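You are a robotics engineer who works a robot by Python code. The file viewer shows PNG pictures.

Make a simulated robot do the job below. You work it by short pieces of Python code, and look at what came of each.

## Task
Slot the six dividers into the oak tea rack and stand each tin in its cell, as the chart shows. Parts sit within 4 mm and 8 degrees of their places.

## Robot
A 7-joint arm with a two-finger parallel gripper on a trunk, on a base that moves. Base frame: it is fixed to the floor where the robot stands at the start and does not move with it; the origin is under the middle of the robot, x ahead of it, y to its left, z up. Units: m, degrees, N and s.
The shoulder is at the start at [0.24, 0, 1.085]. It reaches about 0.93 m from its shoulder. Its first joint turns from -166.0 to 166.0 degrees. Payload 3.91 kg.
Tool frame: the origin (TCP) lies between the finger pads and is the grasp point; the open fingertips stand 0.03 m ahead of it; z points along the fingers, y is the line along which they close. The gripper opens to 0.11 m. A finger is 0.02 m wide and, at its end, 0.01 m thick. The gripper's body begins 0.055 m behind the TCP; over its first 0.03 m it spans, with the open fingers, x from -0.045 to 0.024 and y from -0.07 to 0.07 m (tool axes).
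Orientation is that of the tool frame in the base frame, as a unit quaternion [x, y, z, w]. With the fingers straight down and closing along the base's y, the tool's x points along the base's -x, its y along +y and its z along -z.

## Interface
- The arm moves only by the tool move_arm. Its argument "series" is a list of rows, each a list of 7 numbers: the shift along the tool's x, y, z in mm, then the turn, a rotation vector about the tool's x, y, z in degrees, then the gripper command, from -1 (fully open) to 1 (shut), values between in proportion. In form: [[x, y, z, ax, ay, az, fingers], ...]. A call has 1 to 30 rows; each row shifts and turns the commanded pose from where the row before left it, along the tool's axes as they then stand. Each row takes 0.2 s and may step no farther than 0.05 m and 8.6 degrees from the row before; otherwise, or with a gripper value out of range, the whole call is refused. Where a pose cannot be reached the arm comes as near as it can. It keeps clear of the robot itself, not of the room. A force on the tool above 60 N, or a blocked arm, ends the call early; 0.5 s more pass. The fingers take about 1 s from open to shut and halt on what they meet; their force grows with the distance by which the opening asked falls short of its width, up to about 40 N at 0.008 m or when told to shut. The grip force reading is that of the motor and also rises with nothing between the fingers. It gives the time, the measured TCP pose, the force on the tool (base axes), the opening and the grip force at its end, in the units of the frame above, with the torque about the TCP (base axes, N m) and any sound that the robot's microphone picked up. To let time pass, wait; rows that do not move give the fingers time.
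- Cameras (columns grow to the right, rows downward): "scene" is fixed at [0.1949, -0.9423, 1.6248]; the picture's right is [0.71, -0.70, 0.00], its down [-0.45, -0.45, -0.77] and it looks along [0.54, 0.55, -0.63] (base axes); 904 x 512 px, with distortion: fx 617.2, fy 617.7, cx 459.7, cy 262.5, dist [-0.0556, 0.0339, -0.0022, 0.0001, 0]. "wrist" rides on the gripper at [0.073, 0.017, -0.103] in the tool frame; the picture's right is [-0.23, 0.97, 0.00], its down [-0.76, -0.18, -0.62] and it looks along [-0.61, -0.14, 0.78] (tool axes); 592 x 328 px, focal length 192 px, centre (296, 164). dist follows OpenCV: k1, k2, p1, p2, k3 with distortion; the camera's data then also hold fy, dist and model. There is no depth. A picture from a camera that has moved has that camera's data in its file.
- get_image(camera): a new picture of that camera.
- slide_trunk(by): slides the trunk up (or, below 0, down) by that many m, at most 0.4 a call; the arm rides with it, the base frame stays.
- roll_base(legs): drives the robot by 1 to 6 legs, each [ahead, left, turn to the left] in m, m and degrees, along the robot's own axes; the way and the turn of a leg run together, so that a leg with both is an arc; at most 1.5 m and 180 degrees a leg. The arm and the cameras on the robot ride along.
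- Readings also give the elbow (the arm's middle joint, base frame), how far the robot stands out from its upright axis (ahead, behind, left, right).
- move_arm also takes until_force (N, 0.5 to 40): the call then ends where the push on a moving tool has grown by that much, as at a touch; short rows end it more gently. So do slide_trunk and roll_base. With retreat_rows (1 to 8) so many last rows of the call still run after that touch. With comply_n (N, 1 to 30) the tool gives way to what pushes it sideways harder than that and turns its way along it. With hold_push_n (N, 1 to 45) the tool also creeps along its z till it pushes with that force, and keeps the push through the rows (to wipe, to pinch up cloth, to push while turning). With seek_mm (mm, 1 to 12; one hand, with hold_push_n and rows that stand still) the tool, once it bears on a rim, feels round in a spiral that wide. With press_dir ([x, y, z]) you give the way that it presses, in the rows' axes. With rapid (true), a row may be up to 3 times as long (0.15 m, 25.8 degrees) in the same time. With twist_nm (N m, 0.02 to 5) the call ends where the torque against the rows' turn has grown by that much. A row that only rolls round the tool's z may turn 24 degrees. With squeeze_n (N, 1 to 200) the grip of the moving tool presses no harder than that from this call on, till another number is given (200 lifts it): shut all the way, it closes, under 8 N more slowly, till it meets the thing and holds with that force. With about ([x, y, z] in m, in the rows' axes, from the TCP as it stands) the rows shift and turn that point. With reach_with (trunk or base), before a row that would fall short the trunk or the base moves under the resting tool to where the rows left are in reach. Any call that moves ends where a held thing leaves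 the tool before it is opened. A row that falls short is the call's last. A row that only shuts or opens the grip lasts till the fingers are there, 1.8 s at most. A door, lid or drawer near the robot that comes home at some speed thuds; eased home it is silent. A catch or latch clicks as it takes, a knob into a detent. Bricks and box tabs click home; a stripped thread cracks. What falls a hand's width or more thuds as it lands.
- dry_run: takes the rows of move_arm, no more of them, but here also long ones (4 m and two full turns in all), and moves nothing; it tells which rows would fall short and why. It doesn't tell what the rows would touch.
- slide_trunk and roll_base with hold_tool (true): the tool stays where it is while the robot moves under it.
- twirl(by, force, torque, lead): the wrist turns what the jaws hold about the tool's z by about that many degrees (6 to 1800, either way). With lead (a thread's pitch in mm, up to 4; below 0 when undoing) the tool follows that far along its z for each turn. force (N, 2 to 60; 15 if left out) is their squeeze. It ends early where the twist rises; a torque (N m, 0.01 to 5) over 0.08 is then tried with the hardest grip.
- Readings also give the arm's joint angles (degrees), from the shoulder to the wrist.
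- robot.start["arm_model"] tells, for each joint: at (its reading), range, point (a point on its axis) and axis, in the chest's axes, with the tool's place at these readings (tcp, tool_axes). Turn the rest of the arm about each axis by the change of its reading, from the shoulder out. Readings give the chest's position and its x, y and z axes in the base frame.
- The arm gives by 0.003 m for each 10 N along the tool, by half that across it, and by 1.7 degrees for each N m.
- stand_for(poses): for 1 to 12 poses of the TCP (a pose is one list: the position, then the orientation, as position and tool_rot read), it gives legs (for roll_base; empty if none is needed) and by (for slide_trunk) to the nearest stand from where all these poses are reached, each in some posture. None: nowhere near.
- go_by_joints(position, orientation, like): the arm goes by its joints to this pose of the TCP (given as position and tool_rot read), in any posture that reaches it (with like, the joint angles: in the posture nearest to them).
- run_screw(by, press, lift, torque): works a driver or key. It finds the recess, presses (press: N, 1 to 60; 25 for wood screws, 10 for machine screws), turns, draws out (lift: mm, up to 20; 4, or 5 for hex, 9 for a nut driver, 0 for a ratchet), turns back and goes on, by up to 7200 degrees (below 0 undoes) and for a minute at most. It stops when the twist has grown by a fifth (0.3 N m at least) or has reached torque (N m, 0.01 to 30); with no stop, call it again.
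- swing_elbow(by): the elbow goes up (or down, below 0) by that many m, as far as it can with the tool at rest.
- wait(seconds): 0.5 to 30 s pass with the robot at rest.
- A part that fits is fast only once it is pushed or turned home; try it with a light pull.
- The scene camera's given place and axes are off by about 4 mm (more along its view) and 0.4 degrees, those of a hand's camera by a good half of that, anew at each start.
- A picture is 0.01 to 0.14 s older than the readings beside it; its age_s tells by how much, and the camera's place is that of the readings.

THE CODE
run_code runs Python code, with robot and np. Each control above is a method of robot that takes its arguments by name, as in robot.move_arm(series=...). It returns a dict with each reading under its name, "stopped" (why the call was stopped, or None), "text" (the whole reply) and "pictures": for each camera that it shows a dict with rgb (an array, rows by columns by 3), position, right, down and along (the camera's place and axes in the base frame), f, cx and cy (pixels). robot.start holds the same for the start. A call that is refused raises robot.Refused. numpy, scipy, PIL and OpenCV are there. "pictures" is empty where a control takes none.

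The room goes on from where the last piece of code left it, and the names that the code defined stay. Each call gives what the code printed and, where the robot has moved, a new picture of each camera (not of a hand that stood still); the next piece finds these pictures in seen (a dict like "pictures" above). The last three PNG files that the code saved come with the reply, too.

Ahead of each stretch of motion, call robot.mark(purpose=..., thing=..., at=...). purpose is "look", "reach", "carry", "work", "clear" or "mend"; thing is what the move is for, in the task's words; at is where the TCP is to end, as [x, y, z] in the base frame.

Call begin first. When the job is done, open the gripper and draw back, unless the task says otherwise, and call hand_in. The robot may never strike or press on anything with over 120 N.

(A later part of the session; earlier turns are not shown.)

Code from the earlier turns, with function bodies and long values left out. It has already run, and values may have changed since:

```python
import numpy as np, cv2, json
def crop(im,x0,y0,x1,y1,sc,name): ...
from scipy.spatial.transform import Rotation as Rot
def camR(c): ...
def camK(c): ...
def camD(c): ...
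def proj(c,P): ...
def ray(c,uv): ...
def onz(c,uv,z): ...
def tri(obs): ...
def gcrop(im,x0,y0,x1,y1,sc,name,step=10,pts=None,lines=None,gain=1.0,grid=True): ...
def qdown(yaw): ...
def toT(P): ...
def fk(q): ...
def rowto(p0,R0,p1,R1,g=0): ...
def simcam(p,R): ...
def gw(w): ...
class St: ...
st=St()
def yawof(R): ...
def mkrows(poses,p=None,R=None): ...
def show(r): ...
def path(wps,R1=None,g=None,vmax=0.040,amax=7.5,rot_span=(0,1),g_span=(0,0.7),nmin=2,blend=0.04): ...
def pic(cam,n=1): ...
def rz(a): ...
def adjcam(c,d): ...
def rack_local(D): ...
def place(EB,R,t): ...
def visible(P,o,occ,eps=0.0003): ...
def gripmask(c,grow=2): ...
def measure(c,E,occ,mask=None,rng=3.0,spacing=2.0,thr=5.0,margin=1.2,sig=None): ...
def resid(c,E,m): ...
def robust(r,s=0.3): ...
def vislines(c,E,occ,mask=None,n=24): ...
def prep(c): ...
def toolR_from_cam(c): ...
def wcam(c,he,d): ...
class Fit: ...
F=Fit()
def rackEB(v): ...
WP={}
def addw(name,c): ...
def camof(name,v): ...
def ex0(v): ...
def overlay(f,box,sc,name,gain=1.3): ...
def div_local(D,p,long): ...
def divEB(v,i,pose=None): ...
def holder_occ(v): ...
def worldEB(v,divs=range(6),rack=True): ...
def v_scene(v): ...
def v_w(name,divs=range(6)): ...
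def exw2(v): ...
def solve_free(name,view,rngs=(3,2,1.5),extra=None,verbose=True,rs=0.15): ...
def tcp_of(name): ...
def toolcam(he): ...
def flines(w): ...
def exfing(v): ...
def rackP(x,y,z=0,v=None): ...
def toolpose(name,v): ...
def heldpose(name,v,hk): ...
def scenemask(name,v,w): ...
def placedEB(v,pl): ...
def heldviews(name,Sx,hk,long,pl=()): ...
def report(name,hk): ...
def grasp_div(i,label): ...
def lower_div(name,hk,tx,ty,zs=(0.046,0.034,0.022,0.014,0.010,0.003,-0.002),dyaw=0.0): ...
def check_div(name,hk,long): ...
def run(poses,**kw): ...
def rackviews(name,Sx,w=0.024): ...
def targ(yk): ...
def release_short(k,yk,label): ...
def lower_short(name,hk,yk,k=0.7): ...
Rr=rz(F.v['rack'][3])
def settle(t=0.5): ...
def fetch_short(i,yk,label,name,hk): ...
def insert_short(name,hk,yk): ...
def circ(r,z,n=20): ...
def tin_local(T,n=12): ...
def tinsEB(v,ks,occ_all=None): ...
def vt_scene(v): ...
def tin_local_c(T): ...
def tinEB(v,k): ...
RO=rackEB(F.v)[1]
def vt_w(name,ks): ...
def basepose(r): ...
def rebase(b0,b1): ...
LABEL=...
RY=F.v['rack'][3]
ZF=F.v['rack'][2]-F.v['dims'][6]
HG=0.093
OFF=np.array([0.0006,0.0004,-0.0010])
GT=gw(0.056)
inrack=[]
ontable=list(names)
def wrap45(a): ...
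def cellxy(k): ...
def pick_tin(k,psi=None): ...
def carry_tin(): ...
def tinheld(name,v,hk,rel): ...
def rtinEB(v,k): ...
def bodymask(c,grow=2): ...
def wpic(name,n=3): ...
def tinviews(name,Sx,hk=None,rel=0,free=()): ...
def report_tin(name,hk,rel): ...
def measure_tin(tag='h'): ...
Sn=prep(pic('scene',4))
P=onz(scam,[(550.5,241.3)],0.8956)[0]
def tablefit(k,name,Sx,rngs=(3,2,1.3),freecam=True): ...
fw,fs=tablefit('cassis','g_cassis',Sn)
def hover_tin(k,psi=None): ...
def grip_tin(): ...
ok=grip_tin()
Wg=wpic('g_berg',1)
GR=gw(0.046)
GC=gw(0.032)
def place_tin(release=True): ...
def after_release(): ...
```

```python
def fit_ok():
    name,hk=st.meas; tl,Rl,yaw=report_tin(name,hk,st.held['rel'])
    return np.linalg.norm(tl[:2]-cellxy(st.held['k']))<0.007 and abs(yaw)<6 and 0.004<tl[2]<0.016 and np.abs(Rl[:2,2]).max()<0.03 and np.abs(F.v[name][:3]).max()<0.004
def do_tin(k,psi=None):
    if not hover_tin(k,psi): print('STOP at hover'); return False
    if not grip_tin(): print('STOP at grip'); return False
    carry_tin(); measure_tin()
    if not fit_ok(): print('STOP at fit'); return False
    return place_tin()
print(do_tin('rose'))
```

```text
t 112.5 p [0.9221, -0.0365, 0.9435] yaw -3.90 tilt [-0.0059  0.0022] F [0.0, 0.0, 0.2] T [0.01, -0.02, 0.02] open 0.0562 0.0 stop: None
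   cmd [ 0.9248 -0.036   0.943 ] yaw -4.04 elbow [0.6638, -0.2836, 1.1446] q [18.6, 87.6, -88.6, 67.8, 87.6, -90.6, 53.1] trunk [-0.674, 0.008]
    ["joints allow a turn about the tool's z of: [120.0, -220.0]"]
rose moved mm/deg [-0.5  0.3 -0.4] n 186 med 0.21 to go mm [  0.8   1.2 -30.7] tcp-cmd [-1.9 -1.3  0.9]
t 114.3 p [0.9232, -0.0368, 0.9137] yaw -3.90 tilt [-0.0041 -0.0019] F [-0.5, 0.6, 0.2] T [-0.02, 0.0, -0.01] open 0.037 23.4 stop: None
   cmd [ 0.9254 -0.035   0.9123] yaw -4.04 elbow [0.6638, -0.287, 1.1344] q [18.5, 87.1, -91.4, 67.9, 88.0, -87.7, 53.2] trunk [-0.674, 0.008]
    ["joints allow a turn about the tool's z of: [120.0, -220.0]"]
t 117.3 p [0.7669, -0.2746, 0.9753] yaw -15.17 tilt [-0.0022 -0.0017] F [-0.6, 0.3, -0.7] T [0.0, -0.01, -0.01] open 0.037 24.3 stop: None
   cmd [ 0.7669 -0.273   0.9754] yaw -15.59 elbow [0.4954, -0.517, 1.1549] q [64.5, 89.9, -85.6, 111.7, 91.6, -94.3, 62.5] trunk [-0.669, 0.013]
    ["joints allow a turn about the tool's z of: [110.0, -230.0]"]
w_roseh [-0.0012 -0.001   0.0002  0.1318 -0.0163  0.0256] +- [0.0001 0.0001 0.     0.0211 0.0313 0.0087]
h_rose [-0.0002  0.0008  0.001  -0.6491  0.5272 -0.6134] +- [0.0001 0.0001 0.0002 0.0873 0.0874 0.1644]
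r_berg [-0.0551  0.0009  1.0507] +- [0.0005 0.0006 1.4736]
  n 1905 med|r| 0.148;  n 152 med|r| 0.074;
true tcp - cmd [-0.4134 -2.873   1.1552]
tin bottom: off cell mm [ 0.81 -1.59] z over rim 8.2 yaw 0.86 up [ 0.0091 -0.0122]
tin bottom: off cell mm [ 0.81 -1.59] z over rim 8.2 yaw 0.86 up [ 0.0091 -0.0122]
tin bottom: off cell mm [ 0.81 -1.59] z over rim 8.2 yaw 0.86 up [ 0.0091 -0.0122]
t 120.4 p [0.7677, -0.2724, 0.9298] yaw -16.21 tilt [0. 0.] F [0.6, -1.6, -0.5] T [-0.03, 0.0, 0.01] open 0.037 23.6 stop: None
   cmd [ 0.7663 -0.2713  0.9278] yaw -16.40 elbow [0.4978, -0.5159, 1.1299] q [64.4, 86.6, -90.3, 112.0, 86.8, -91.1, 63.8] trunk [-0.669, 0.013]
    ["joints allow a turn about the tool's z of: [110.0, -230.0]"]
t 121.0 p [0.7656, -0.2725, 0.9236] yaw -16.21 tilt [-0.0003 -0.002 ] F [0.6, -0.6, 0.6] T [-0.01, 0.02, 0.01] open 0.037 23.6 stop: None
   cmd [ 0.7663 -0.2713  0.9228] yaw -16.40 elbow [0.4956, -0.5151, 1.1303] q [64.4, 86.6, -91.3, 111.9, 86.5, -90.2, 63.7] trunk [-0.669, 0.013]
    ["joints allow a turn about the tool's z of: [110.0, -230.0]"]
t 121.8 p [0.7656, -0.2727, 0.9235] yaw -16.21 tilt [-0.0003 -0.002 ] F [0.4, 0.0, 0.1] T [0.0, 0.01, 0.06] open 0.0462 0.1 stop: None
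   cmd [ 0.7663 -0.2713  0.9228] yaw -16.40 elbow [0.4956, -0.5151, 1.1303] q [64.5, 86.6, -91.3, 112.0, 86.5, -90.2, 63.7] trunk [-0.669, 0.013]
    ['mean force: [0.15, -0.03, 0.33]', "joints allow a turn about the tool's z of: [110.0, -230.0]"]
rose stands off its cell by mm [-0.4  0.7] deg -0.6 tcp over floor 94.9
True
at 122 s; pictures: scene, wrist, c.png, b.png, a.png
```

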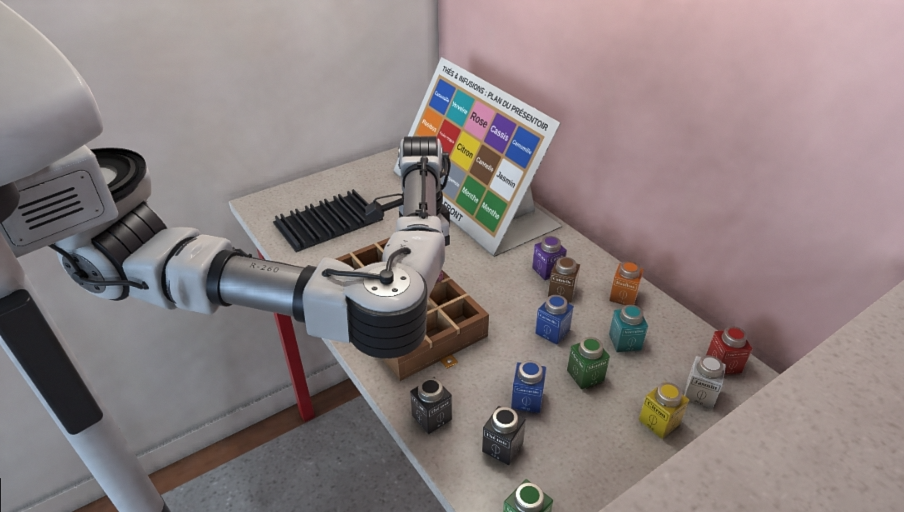

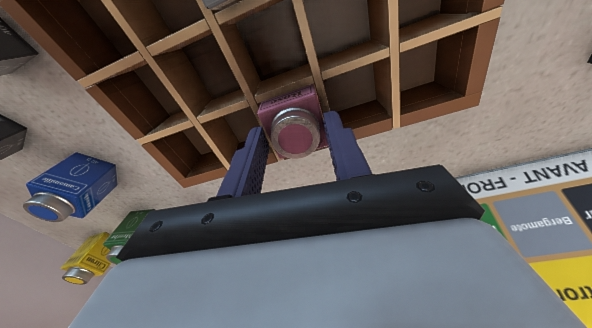

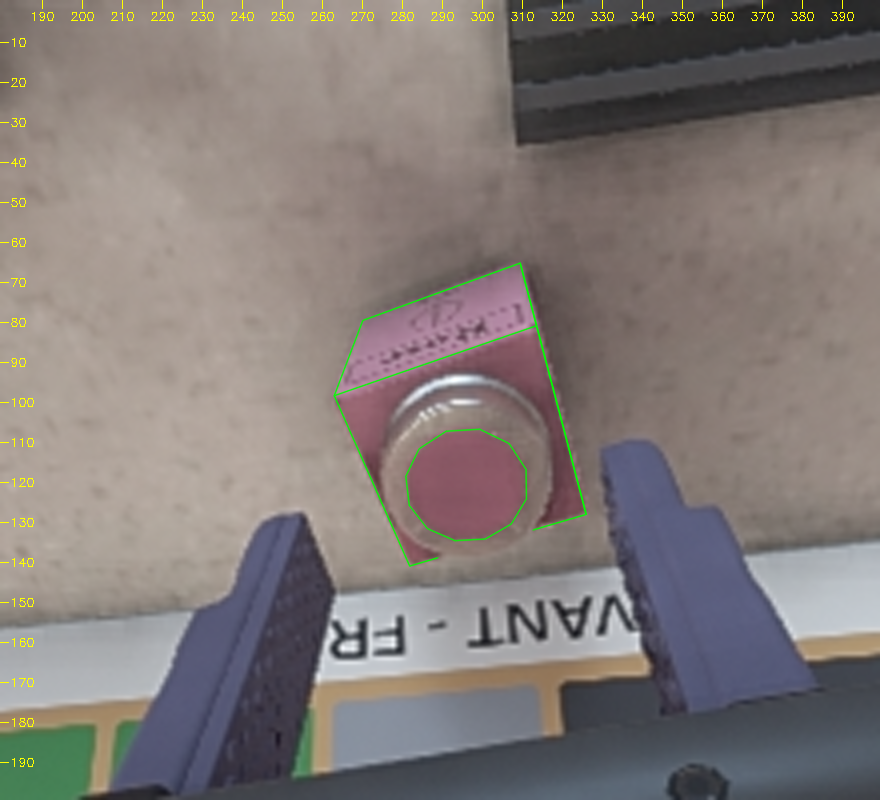

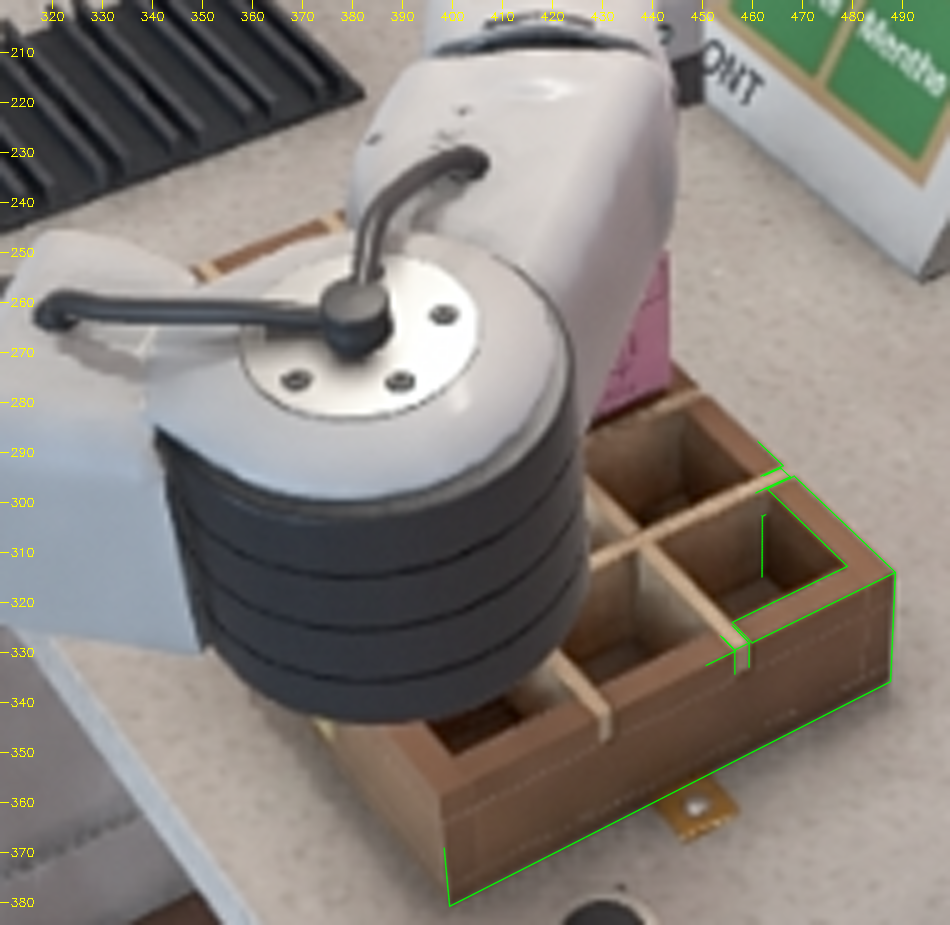

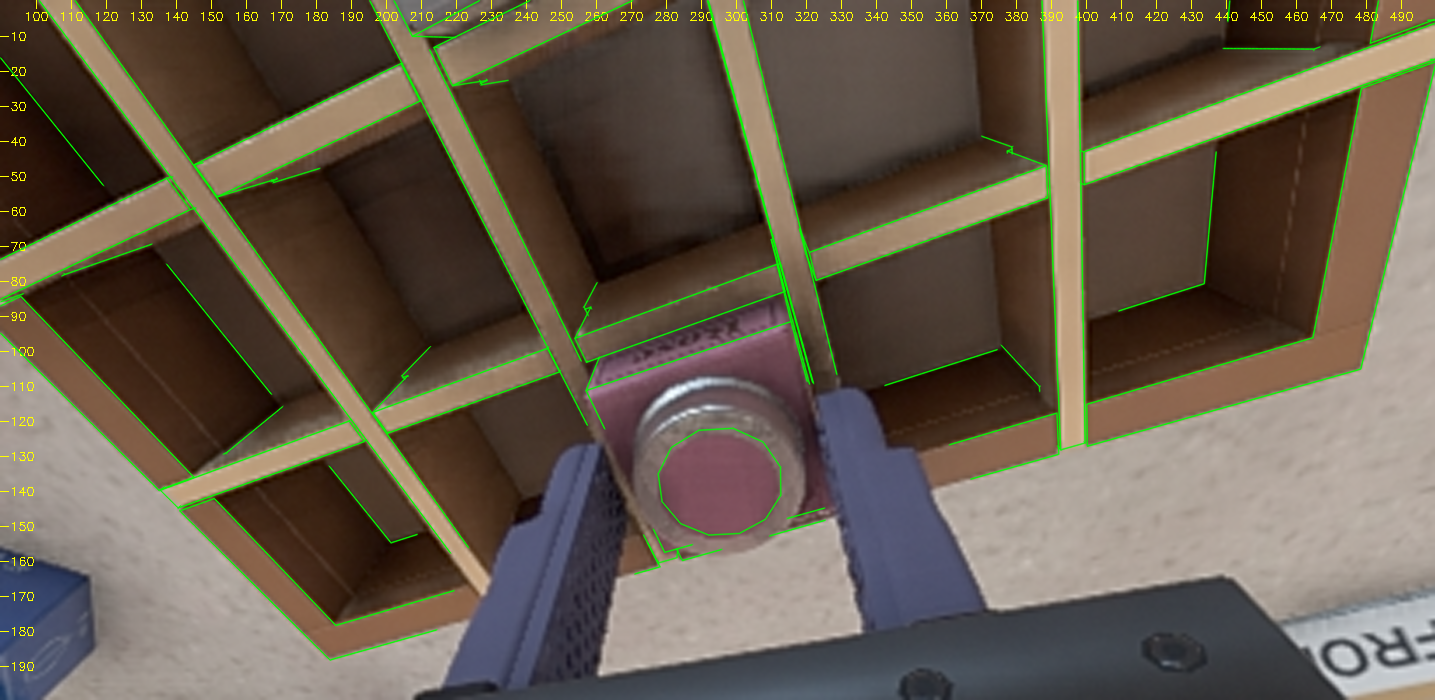

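```python
OFF=np.array([0.0015,0.0016,-0.0010]); GR=gw(0.0435)
def do_tin(k,psi=None,place=None):
    dl=wrap45(RY-F.v[k][2])
    if place is not None and psi is None:
        dl=(dl+20)%90-20; psi=place-dl
    if not hover_tin(k,psi): print('STOP at hover'); return False
    h=st.held
    if place is not None: h['dl']+=90*round((place-h['psi']-h['dl'])/90)
    if not grip_tin(): print('STOP at grip'); return False
    carry_tin(); measure_tin()
    if not fit_ok(): print('STOP at fit'); return False
    return place_tin()
_show=show
def show(r):
    print('t',r['clock'],'p',r['position'],'yaw %.1f'%yawof(Rot.from_quat(r['tool_rot'])),'F',r['wrist_force'],'open',r['opening'],r['finger_force'],'elbowT',toT(np.array(r['elbow']))[0].round(3),'stop:',r['stopped'])
    extra=[l for l in r['text'].split('\n') if l.split(':')[0] not in ('clock','position','tool_rot','wrist_force','ft_torque','opening','finger_force','joint angles','elbow','trunk travel left (down, up)','robot x, y, heading','stands out','chest position','chest axes','mean force',"joints allow a turn about the tool's z of")]
    if extra: print('   ',extra)
print(do_tin('camo1'))
```

```text
t 124.4 p [0.8702, -0.501, 0.9446] yaw -1.8 F [0.0, 0.0, 0.0] open 0.0559 0.0 elbowT [ 0.59  -0.41   1.143] stop: None
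camo1 moved mm/deg [-0.4 -0.2  0.8] n 188 med 0.19 to go mm [ -3.3   0.8 -30. ] tcp-cmd [ 1.5 -2.6  0.2]
t 126.1 p [0.867, -0.4991, 0.9125] yaw -1.4 F [0.1, -0.9, -0.4] open 0.0373 21.7 elbowT [ 0.589 -0.414  1.13 ] stop: None
t 128.6 p [0.7502, -0.3828, 0.9746] yaw -18.6 F [0.8, -0.4, -0.6] open 0.0373 23.8 elbowT [ 0.517 -0.463  1.159] stop: None
w_camo1h [-0.0007  0.0002  0.0003  0.0295 -0.0694 -0.1777] +- [0.0002 0.0001 0.0001 0.029  0.0465 0.0109]
h_camo1 [-0.0004  0.0004 -0.0001 -0.2383  0.3836  0.1139] +- [0.0001 0.0001 0.0002 0.0787 0.0877 0.1529]
r_rose [ 0.0557  0.0002 -1.3787] +- [0.0001 0.0001 0.1755]
  n 1499 med|r| 0.166;  n 163 med|r| 0.121;
true tcp - cmd [ 0.7117 -2.1109 -0.942 ]
tin bottom: off cell mm [2.83 0.39] z over rim 7.1 yaw 0.12 up [ 0.0049 -0.0074]
tin bottom: off cell mm [2.83 0.39] z over rim 7.1 yaw 0.12 up [ 0.0049 -0.0074]
tin bottom: off cell mm [2.83 0.39] z over rim 7.1 yaw 0.12 up [ 0.0049 -0.0074]
t 131.7 p [0.7447, -0.3812, 0.9283] yaw -18.6 F [1.2, 0.0, -0.3] open 0.0373 24.3 elbowT [ 0.515 -0.466  1.134] stop: None
t 132.4 p [0.7453, -0.3818, 0.924] yaw -18.6 F [0.7, 0.1, -1.0] open 0.0373 23.8 elbowT [ 0.511 -0.466  1.13 ] stop: None
t 133.2 p [0.7453, -0.3818, 0.9239] yaw -18.6 F [0.4, -0.2, 0.4] open 0.0434 0.0 elbowT [ 0.511 -0.466  1.13 ] stop: None
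camo1 stands off its cell by mm [0.3 1. ] deg -0.4 tcp over floor 94.4
True
at 133 s; pictures: scene, wrist, c.png, b.png, a.png
```

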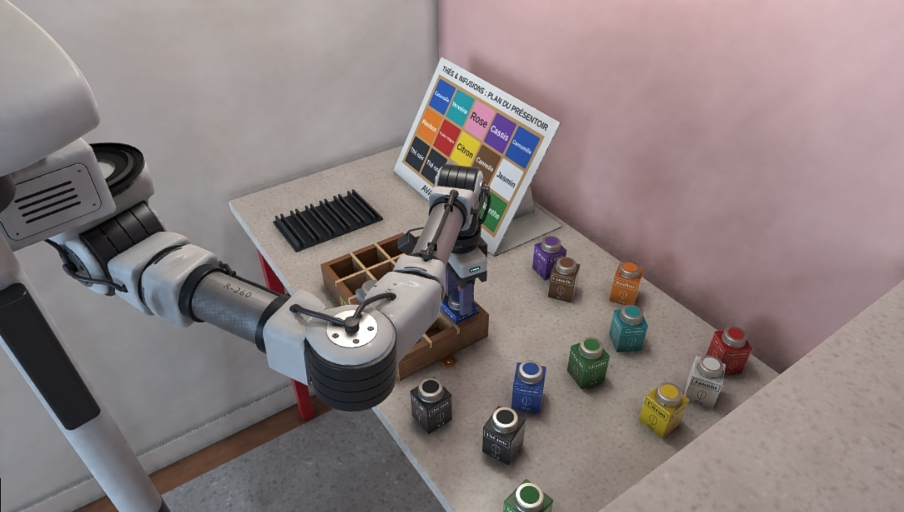

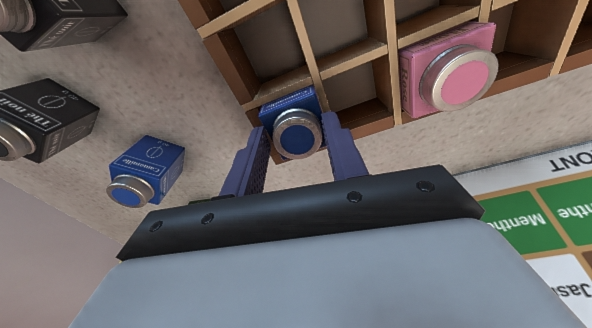

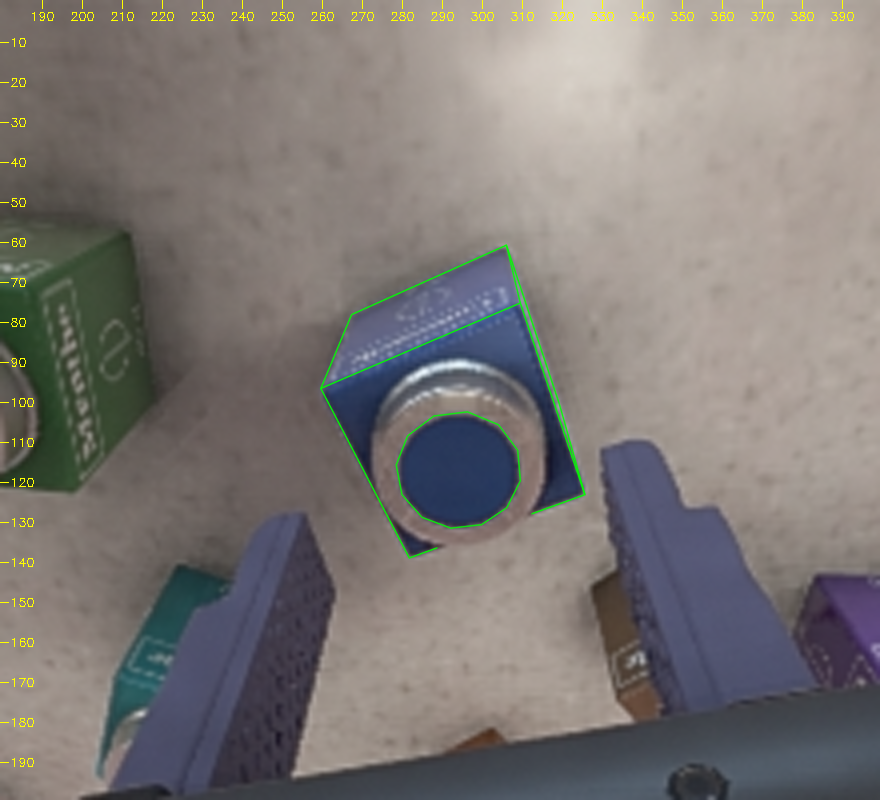

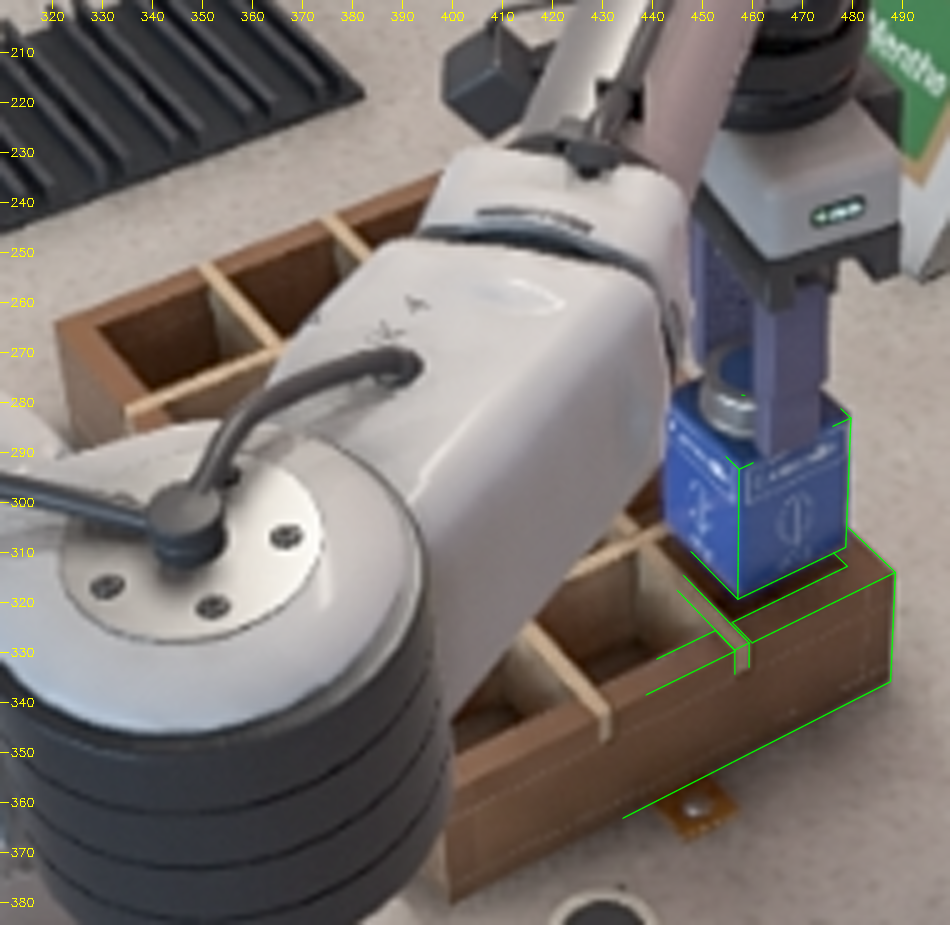

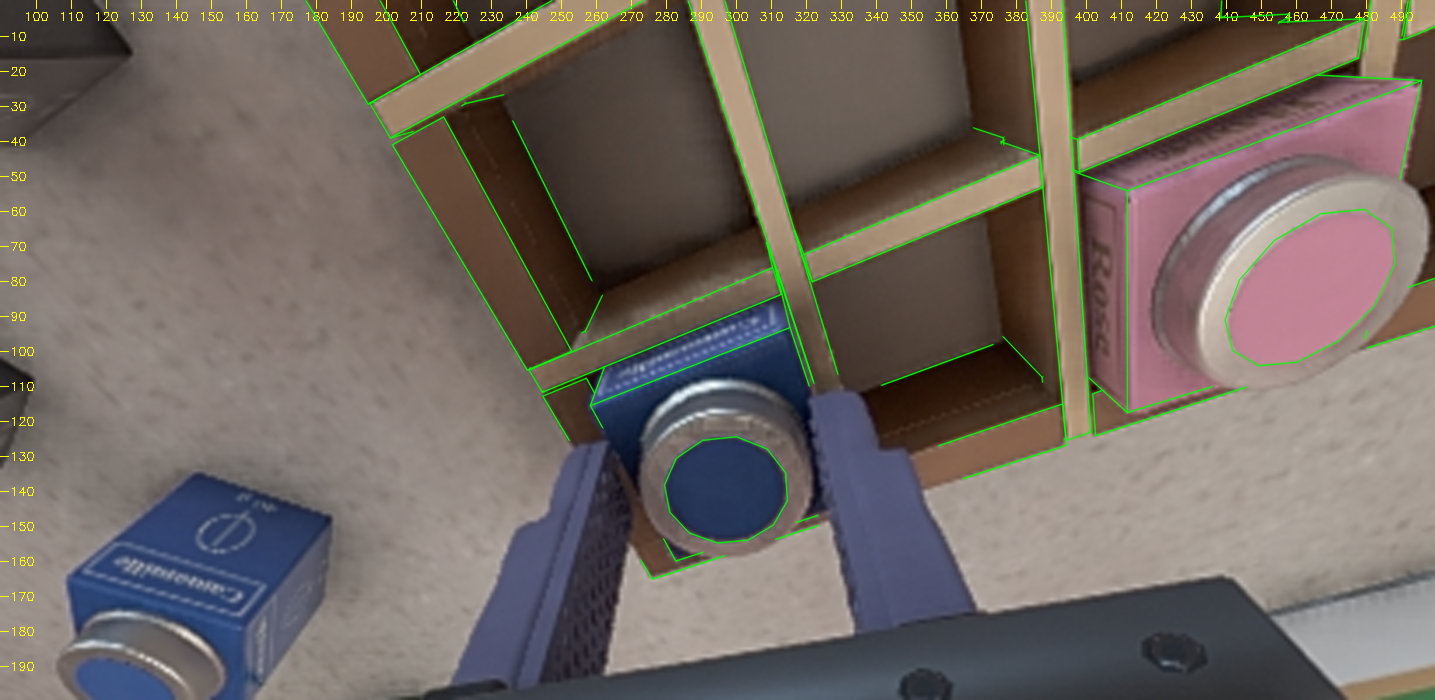

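```python
OFF=np.array([0.0007,0.0019,-0.0006])
print(do_tin('camo2',place=27))
```

```text
t 135.2 p [0.7156, -0.5693, 0.9442] yaw -20.1 F [-0.9, 0.6, -1.1] open 0.0565 0.1 elbowT [ 0.448 -0.492  1.142] stop: None
camo2 moved mm/deg [ 0.1 -0.   0.9] n 188 med 0.17 to go mm [  0.1   0.5 -29.9] tcp-cmd [-0.7 -2.5  0.1]
t 137.6 p [0.7176, -0.5692, 0.9133] yaw -20.1 F [0.1, -0.4, 0.2] open 0.0374 24.3 elbowT [ 0.451 -0.492  1.129] stop: None
t 141.2 p [0.7844, -0.1633, 0.9775] yaw 26.5 F [-0.1, -0.3, -1.0] open 0.0374 23.9 elbowT [ 0.641 -0.349  1.169] stop: None
w_camo2h [ 0.0009 -0.0015  0.0016  0.1829  0.1088  0.0873] +- [0.0002 0.0001 0.0001 0.0252 0.0477 0.012 ]
h_camo2 [ 0.0008 -0.0002  0.0004 -0.0509  0.357  -0.5023] +- [0.0001 0.0001 0.0003 0.0766 0.093  0.1497]
r_camo1 [ 0.0553 -0.1103 -0.7226] +- [0.0001 0.0001 0.2946]
  n 1560 med|r| 0.156;  n 524 med|r| 0.118;
true tcp - cmd [-1.4037 -2.6605  4.3307]
tin bottom: off cell mm [-1.4  -0.75] z over rim 12.3 yaw 0.41 up [ 0.0091 -0.005 ]
tin bottom: off cell mm [-1.4  -0.75] z over rim 12.3 yaw 0.41 up [ 0.0091 -0.005 ]
tin bottom: off cell mm [-1.4  -0.75] z over rim 12.3 yaw 0.41 up [ 0.0091 -0.005 ]
t 144.4 p [0.7848, -0.1623, 0.9275] yaw 25.9 F [-0.1, -1.0, -0.5] open 0.0374 23.6 elbowT [ 0.643 -0.349  1.14 ] stop: None
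t 145.2 p [0.7837, -0.1626, 0.9231] yaw 25.9 F [-0.1, -0.1, 5.3] open 0.0374 23.6 elbowT [ 0.644 -0.348  1.138] stop: None
t 146.5 p [0.7838, -0.1627, 0.9231] yaw 25.9 F [0.2, 1.2, 0.7] open 0.0436 0.1 elbowT [ 0.64  -0.348  1.14 ] stop: None
camo2 stands off its cell by mm [0.5 0.6] deg -0.2 tcp over floor 94.5
True
at 147 s; pictures: scene, wrist, c.png, b.png, a.png
```

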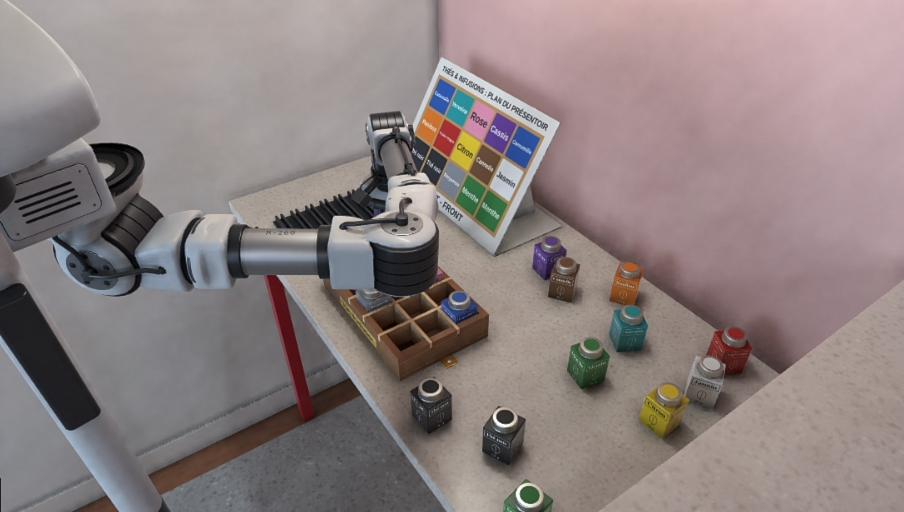

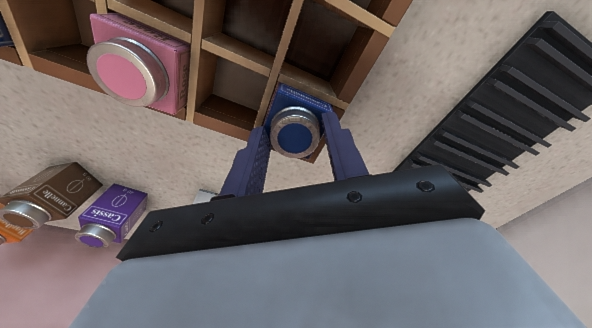

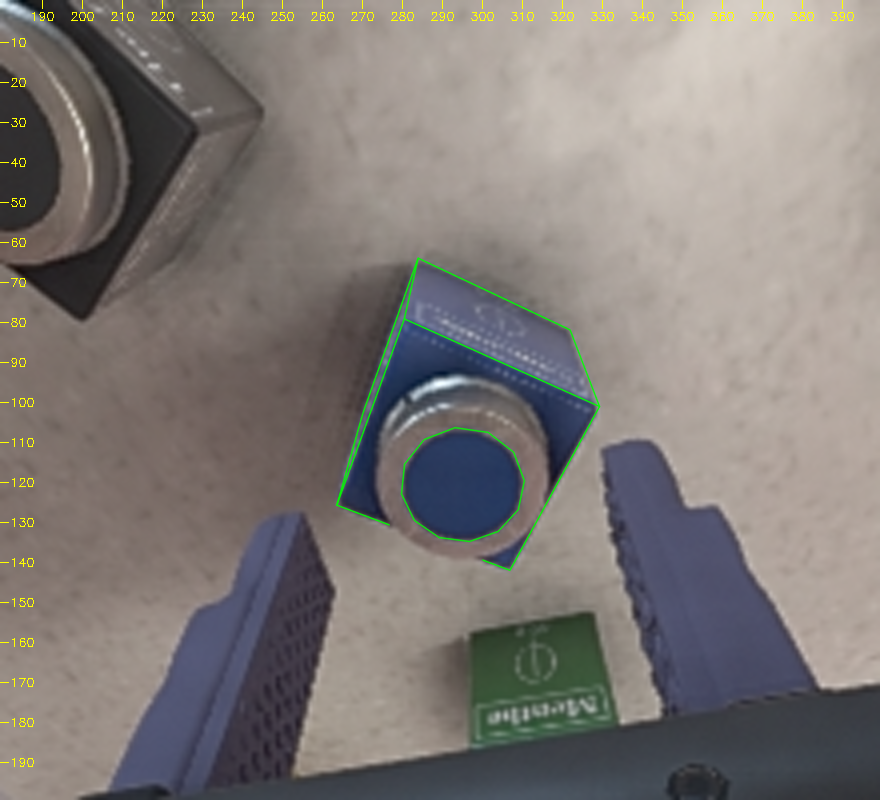

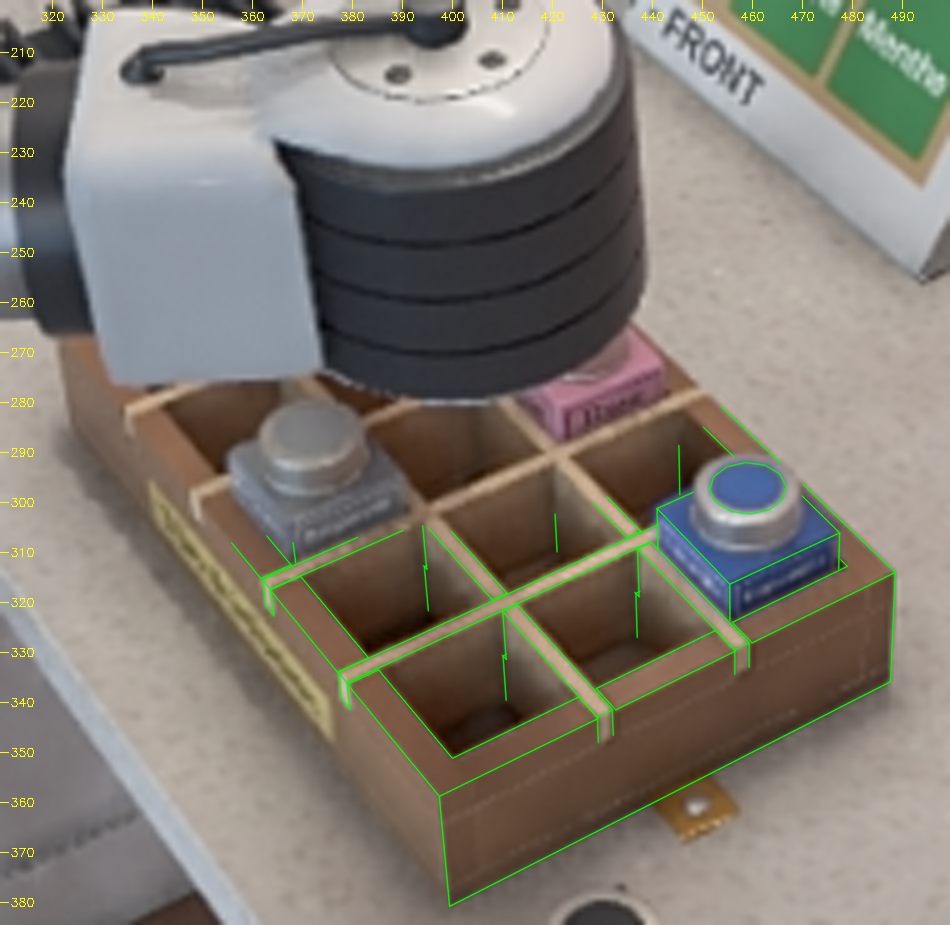

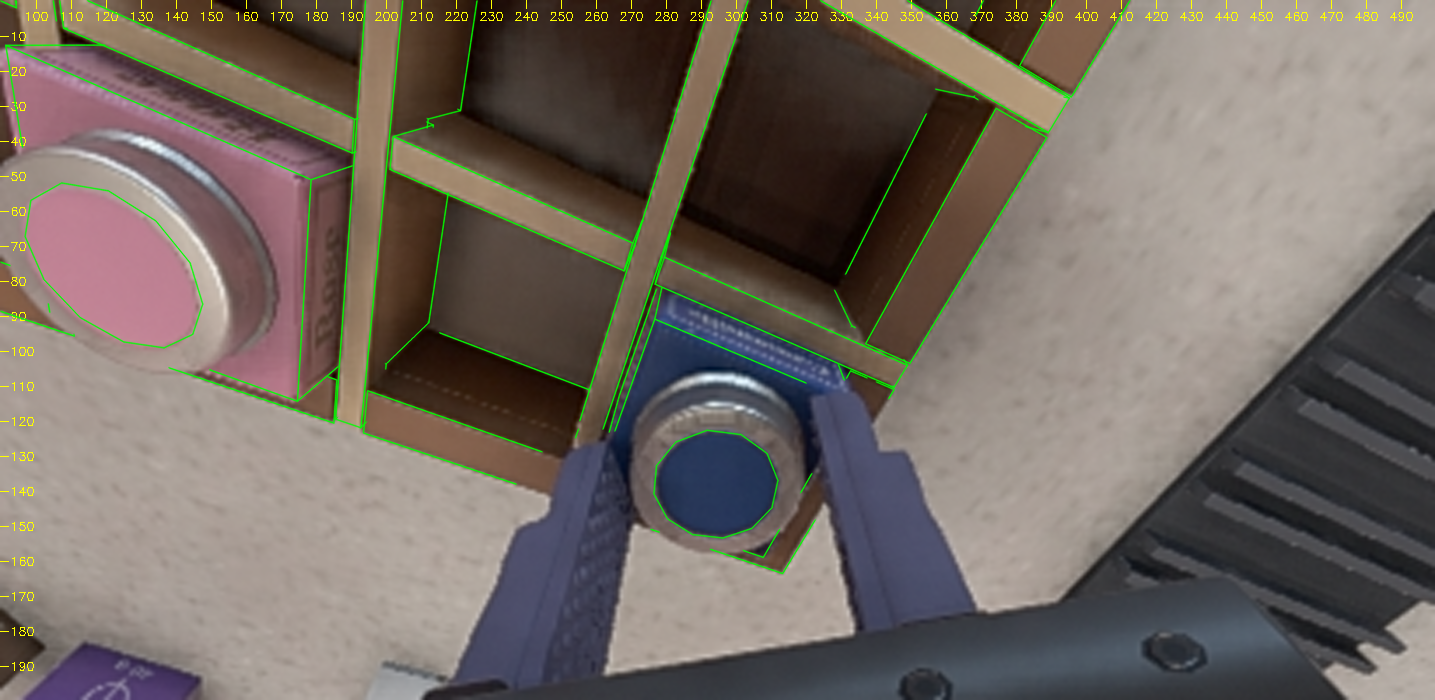

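```python
print(do_tin('noir1',psi=15))
```

```text
t 149.5 p [0.584, -0.4864, 0.9425] yaw 15.3 F [-0.1, -0.7, 0.2] open 0.0562 0.1 elbowT [ 0.326 -0.511  1.138] stop: None
noir1 moved mm/deg [-0.2  0.   0.4] n 157 med 0.21 to go mm [ -1.   -0.5 -30. ] tcp-cmd [ 0.1 -1.4  0.3]
t 152.0 p [0.5818, -0.4853, 0.9122] yaw 15.3 F [-1.1, -0.2, -0.3] open 0.0372 22.7 elbowT [ 0.319 -0.509  1.124] stop: None
t 155.3 p [0.6743, -0.1458, 0.9786] yaw 12.4 F [-1.1, -1.0, -0.3] open 0.0372 22.9 elbowT [ 0.611 -0.378  1.207] stop: None
w_noir1h [ 0.0005 -0.0008  0.0011  0.0402  0.0315  0.0408] +- [0.0001 0.0001 0.0001 0.0212 0.0233 0.0113]
h_noir1 [-0.0006 -0.0003  0.0016  0.0488  0.5051 -0.9741] +- [0.0001 0.0002 0.0002 0.1603 0.1166 0.2055]
r_camo2 [ 0.0555  0.1117 -0.7839] +- [0.0002 0.0003 0.7921]
  n 1969 med|r| 0.176;  n 560 med|r| 0.115;
true tcp - cmd [-2.4634 -1.5215  3.6827]
tin bottom: off cell mm [-1.29  0.36] z over rim 10.4 yaw 0.75 up [0.0094 0.0005]
tin bottom: off cell mm [-1.29  0.36] z over rim 10.4 yaw 0.75 up [0.0094 0.0005]
tin bottom: off cell mm [-1.29  0.36] z over rim 10.4 yaw 0.75 up [0.0094 0.0005]
t 158.4 p [0.6767, -0.1458, 0.9276] yaw 11.9 F [0.1, 1.2, 0.0] open 0.0372 22.8 elbowT [ 0.622 -0.375  1.184] stop: None
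t 159.2 p [0.6773, -0.1453, 0.9235] yaw 11.9 F [-0.2, 0.2, 1.9] open 0.0372 22.7 elbowT [ 0.62  -0.375  1.186] stop: None
t 160.0 p [0.6766, -0.145, 0.9226] yaw 11.9 F [0.1, 0.1, -0.1] open 0.0433 0.5 elbowT [ 0.624 -0.378  1.178] stop: None
noir1 stands off its cell by mm [ 1.8 -0.2] deg 0.3 tcp over floor 93.4
True
at 160 s; pictures: scene, wrist, c.png, b.png, a.png
```

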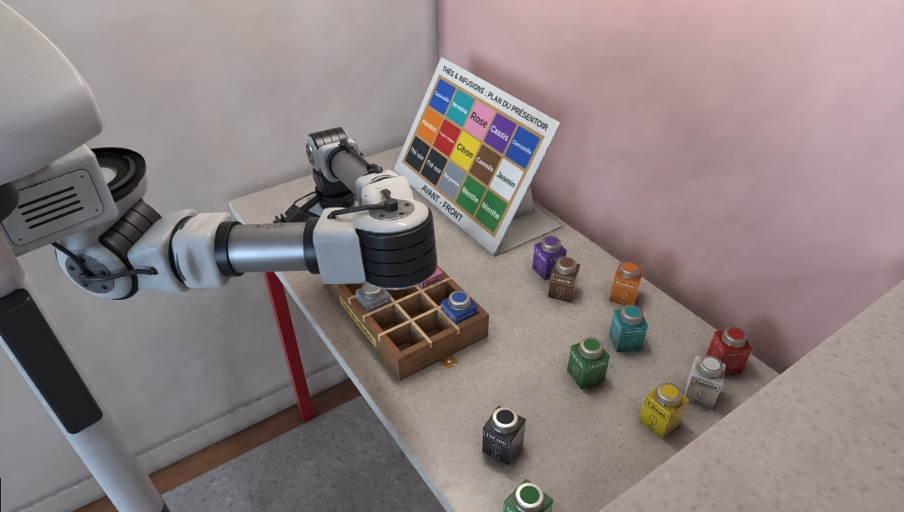

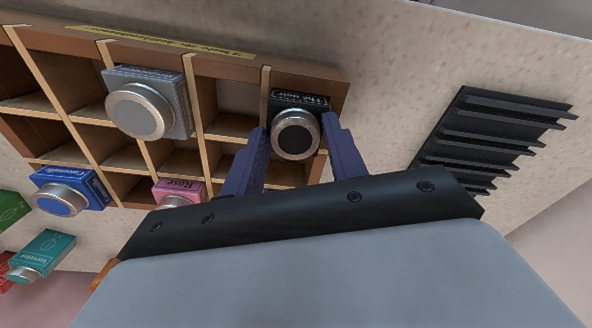

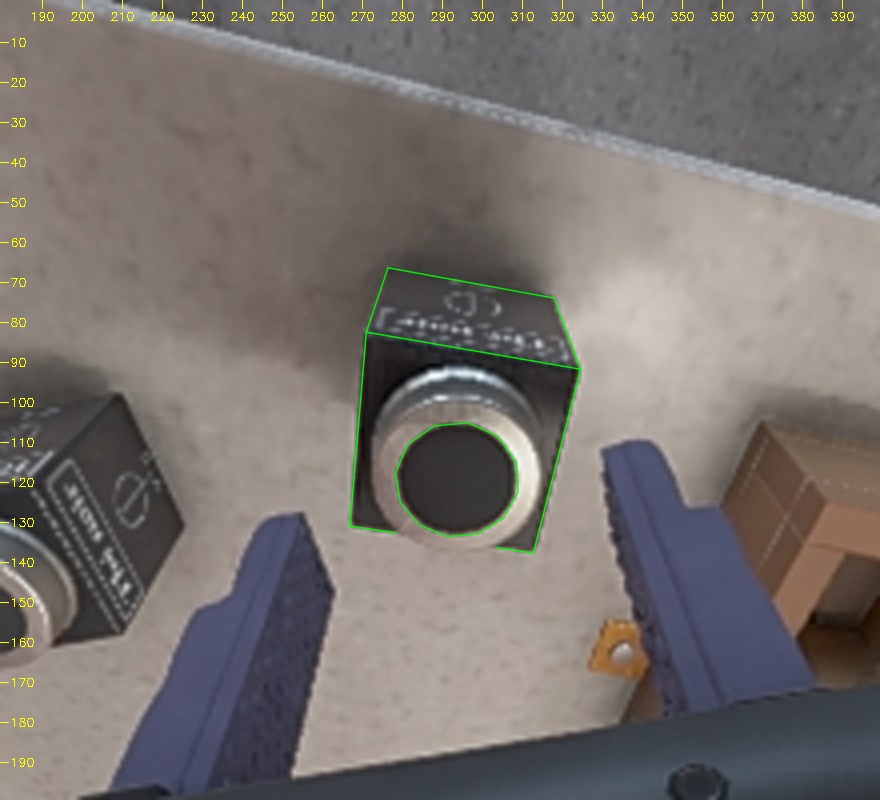

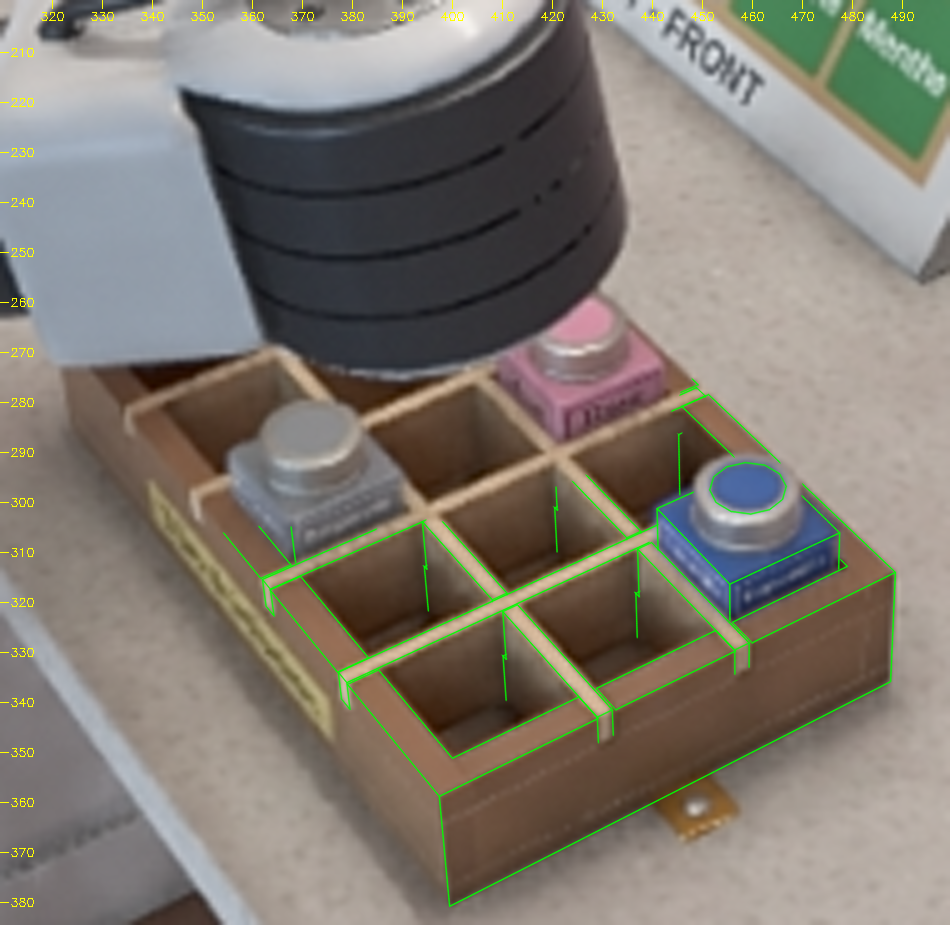

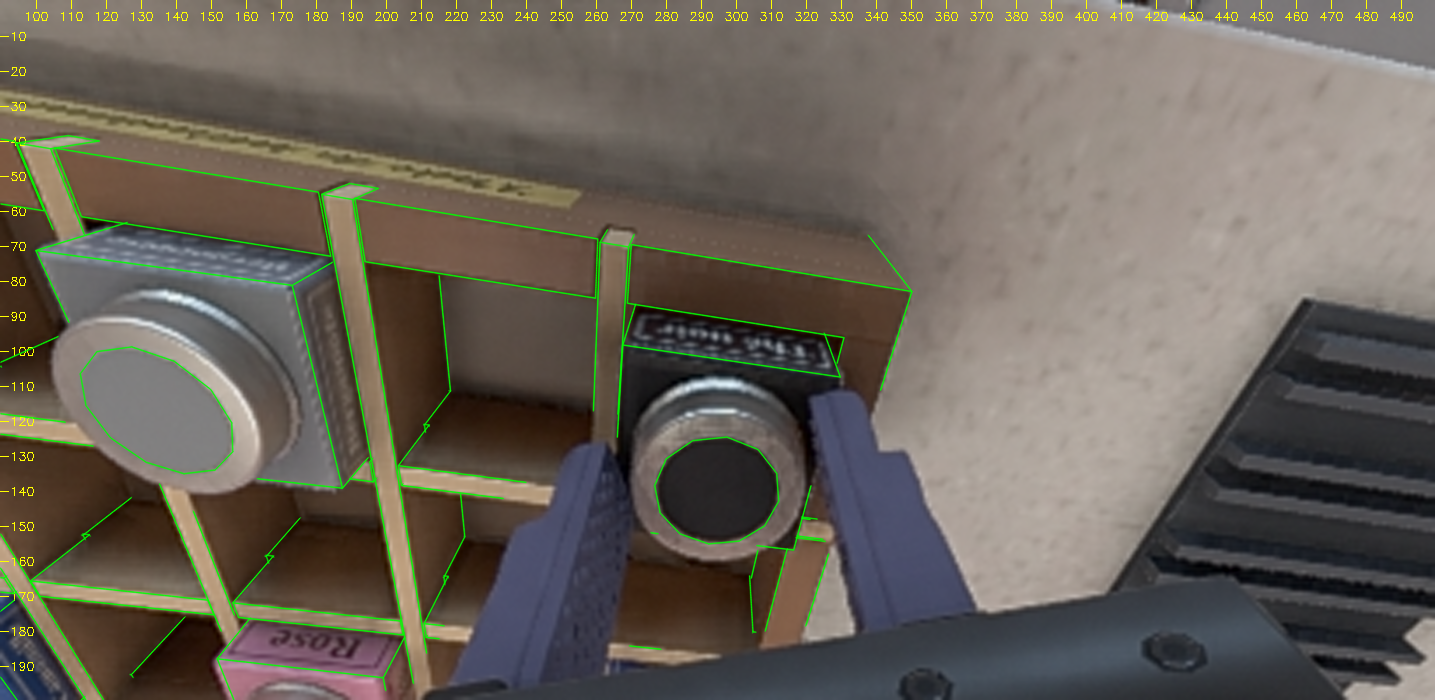

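```python
import inspect
def place_tin(release=True):
    h=st.held; k=h['k']; tl,Rl,yaw=report_tin(*st.meas,h['rel']); c=cellxy(k); g=st.g
    mid=tl+Rl[:,2]*0.045
    p=st.p+Rr@np.array([c[0]-mid[0],c[1]-mid[1],0])*0.88; z0=tl[2]; R=Rot.from_euler('z',-yaw*0.9,degrees=True)*st.R; zf=-F.v['dims'][6]
    zs=[z0-0.002,min(z0-0.004,0.004),-0.004,-0.02,zf+0.005]
    r=run([(p+[0,0,z-z0],R,g) for z in zs],until_force=5)
    if r['stopped']: return False
    b=p+[0,0,zf-z0]
    r=run([(b+[0,0,0.0015],R,g),(b,R,g),(b,R,g)])
    if release:
        robot.mark(purpose="clear",thing=LABEL[k]+" tin",at=list(map(float,b)))
        run([(b,R,GR)])
        return after_release()
    return True
print(do_tin('noir2',place=37))
```

```text
t 163.4 p [0.6221, -0.6003, 0.9431] yaw -29.5 F [-0.9, -0.4, 0.5] open 0.0564 0.0 elbowT [ 0.357 -0.509  1.182] stop: None
noir2 moved mm/deg [-0.2 -0.2  0.6] n 182 med 0.17 to go mm [ -0.2  -0.1 -29.6] tcp-cmd [-0.7 -2.  -0.1]
t 165.3 p [0.622, -0.6012, 0.9135] yaw -29.8 F [0.0, -0.9, -0.2] open 0.037 23.6 elbowT [ 0.358 -0.511  1.168] stop: None
t 168.9 p [0.6669, -0.1993, 0.9775] yaw 36.5 F [0.1, 0.0, -1.2] open 0.037 23.1 elbowT [ 0.573 -0.423  1.216] stop: None
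w_noir2h [-0.0012 -0.0019  0.0009  0.144  -0.1585  0.1017] +- [0.0001 0.0001 0.0001 0.0215 0.0317 0.0112]
h_noir2 [ 0.001  -0.0003 -0.0006  0.6584 -0.2863 -0.3129] +- [0.0001 0.0001 0.0003 0.088  0.1036 0.1684]
r_noir1 [-0.0547  0.1109  0.1354] +- [0.0001 0.0002 0.39  ]
  n 1898 med|r| 0.190;  n 341 med|r| 0.102;
true tcp - cmd [-0.4845 -2.2155  2.6013]
tin bottom: off cell mm [-0.18 -0.68] z over rim 11.6 yaw -0.05 up [-0.0121 -0.0011]
tin bottom: off cell mm [-0.18 -0.68] z over rim 11.6 yaw -0.05 up [-0.0121 -0.0011]
tin bottom: off cell mm [-0.18 -0.68] z over rim 11.6 yaw -0.05 up [-0.0121 -0.0011]
t 172.0 p [0.6658, -0.1977, 0.926] yaw 36.5 F [-0.1, -0.4, -0.8] open 0.037 23.2 elbowT [ 0.579 -0.418  1.192] stop: None
t 172.6 p [0.6662, -0.1982, 0.9238] yaw 36.5 F [-1.4, 1.8, 4.2] open 0.037 24.4 elbowT [ 0.58  -0.42   1.187] stop: None
t 174.2 p [0.6662, -0.1982, 0.9238] yaw 36.5 F [-0.1, -0.9, -0.7] open 0.0431 0.1 elbowT [ 0.58  -0.42   1.187] stop: None
noir2 stands off its cell by mm [0.1 0.9] deg 1.1 tcp over floor 94.5
True
at 174 s; pictures: scene, wrist, c.png, b.png, a.png
```

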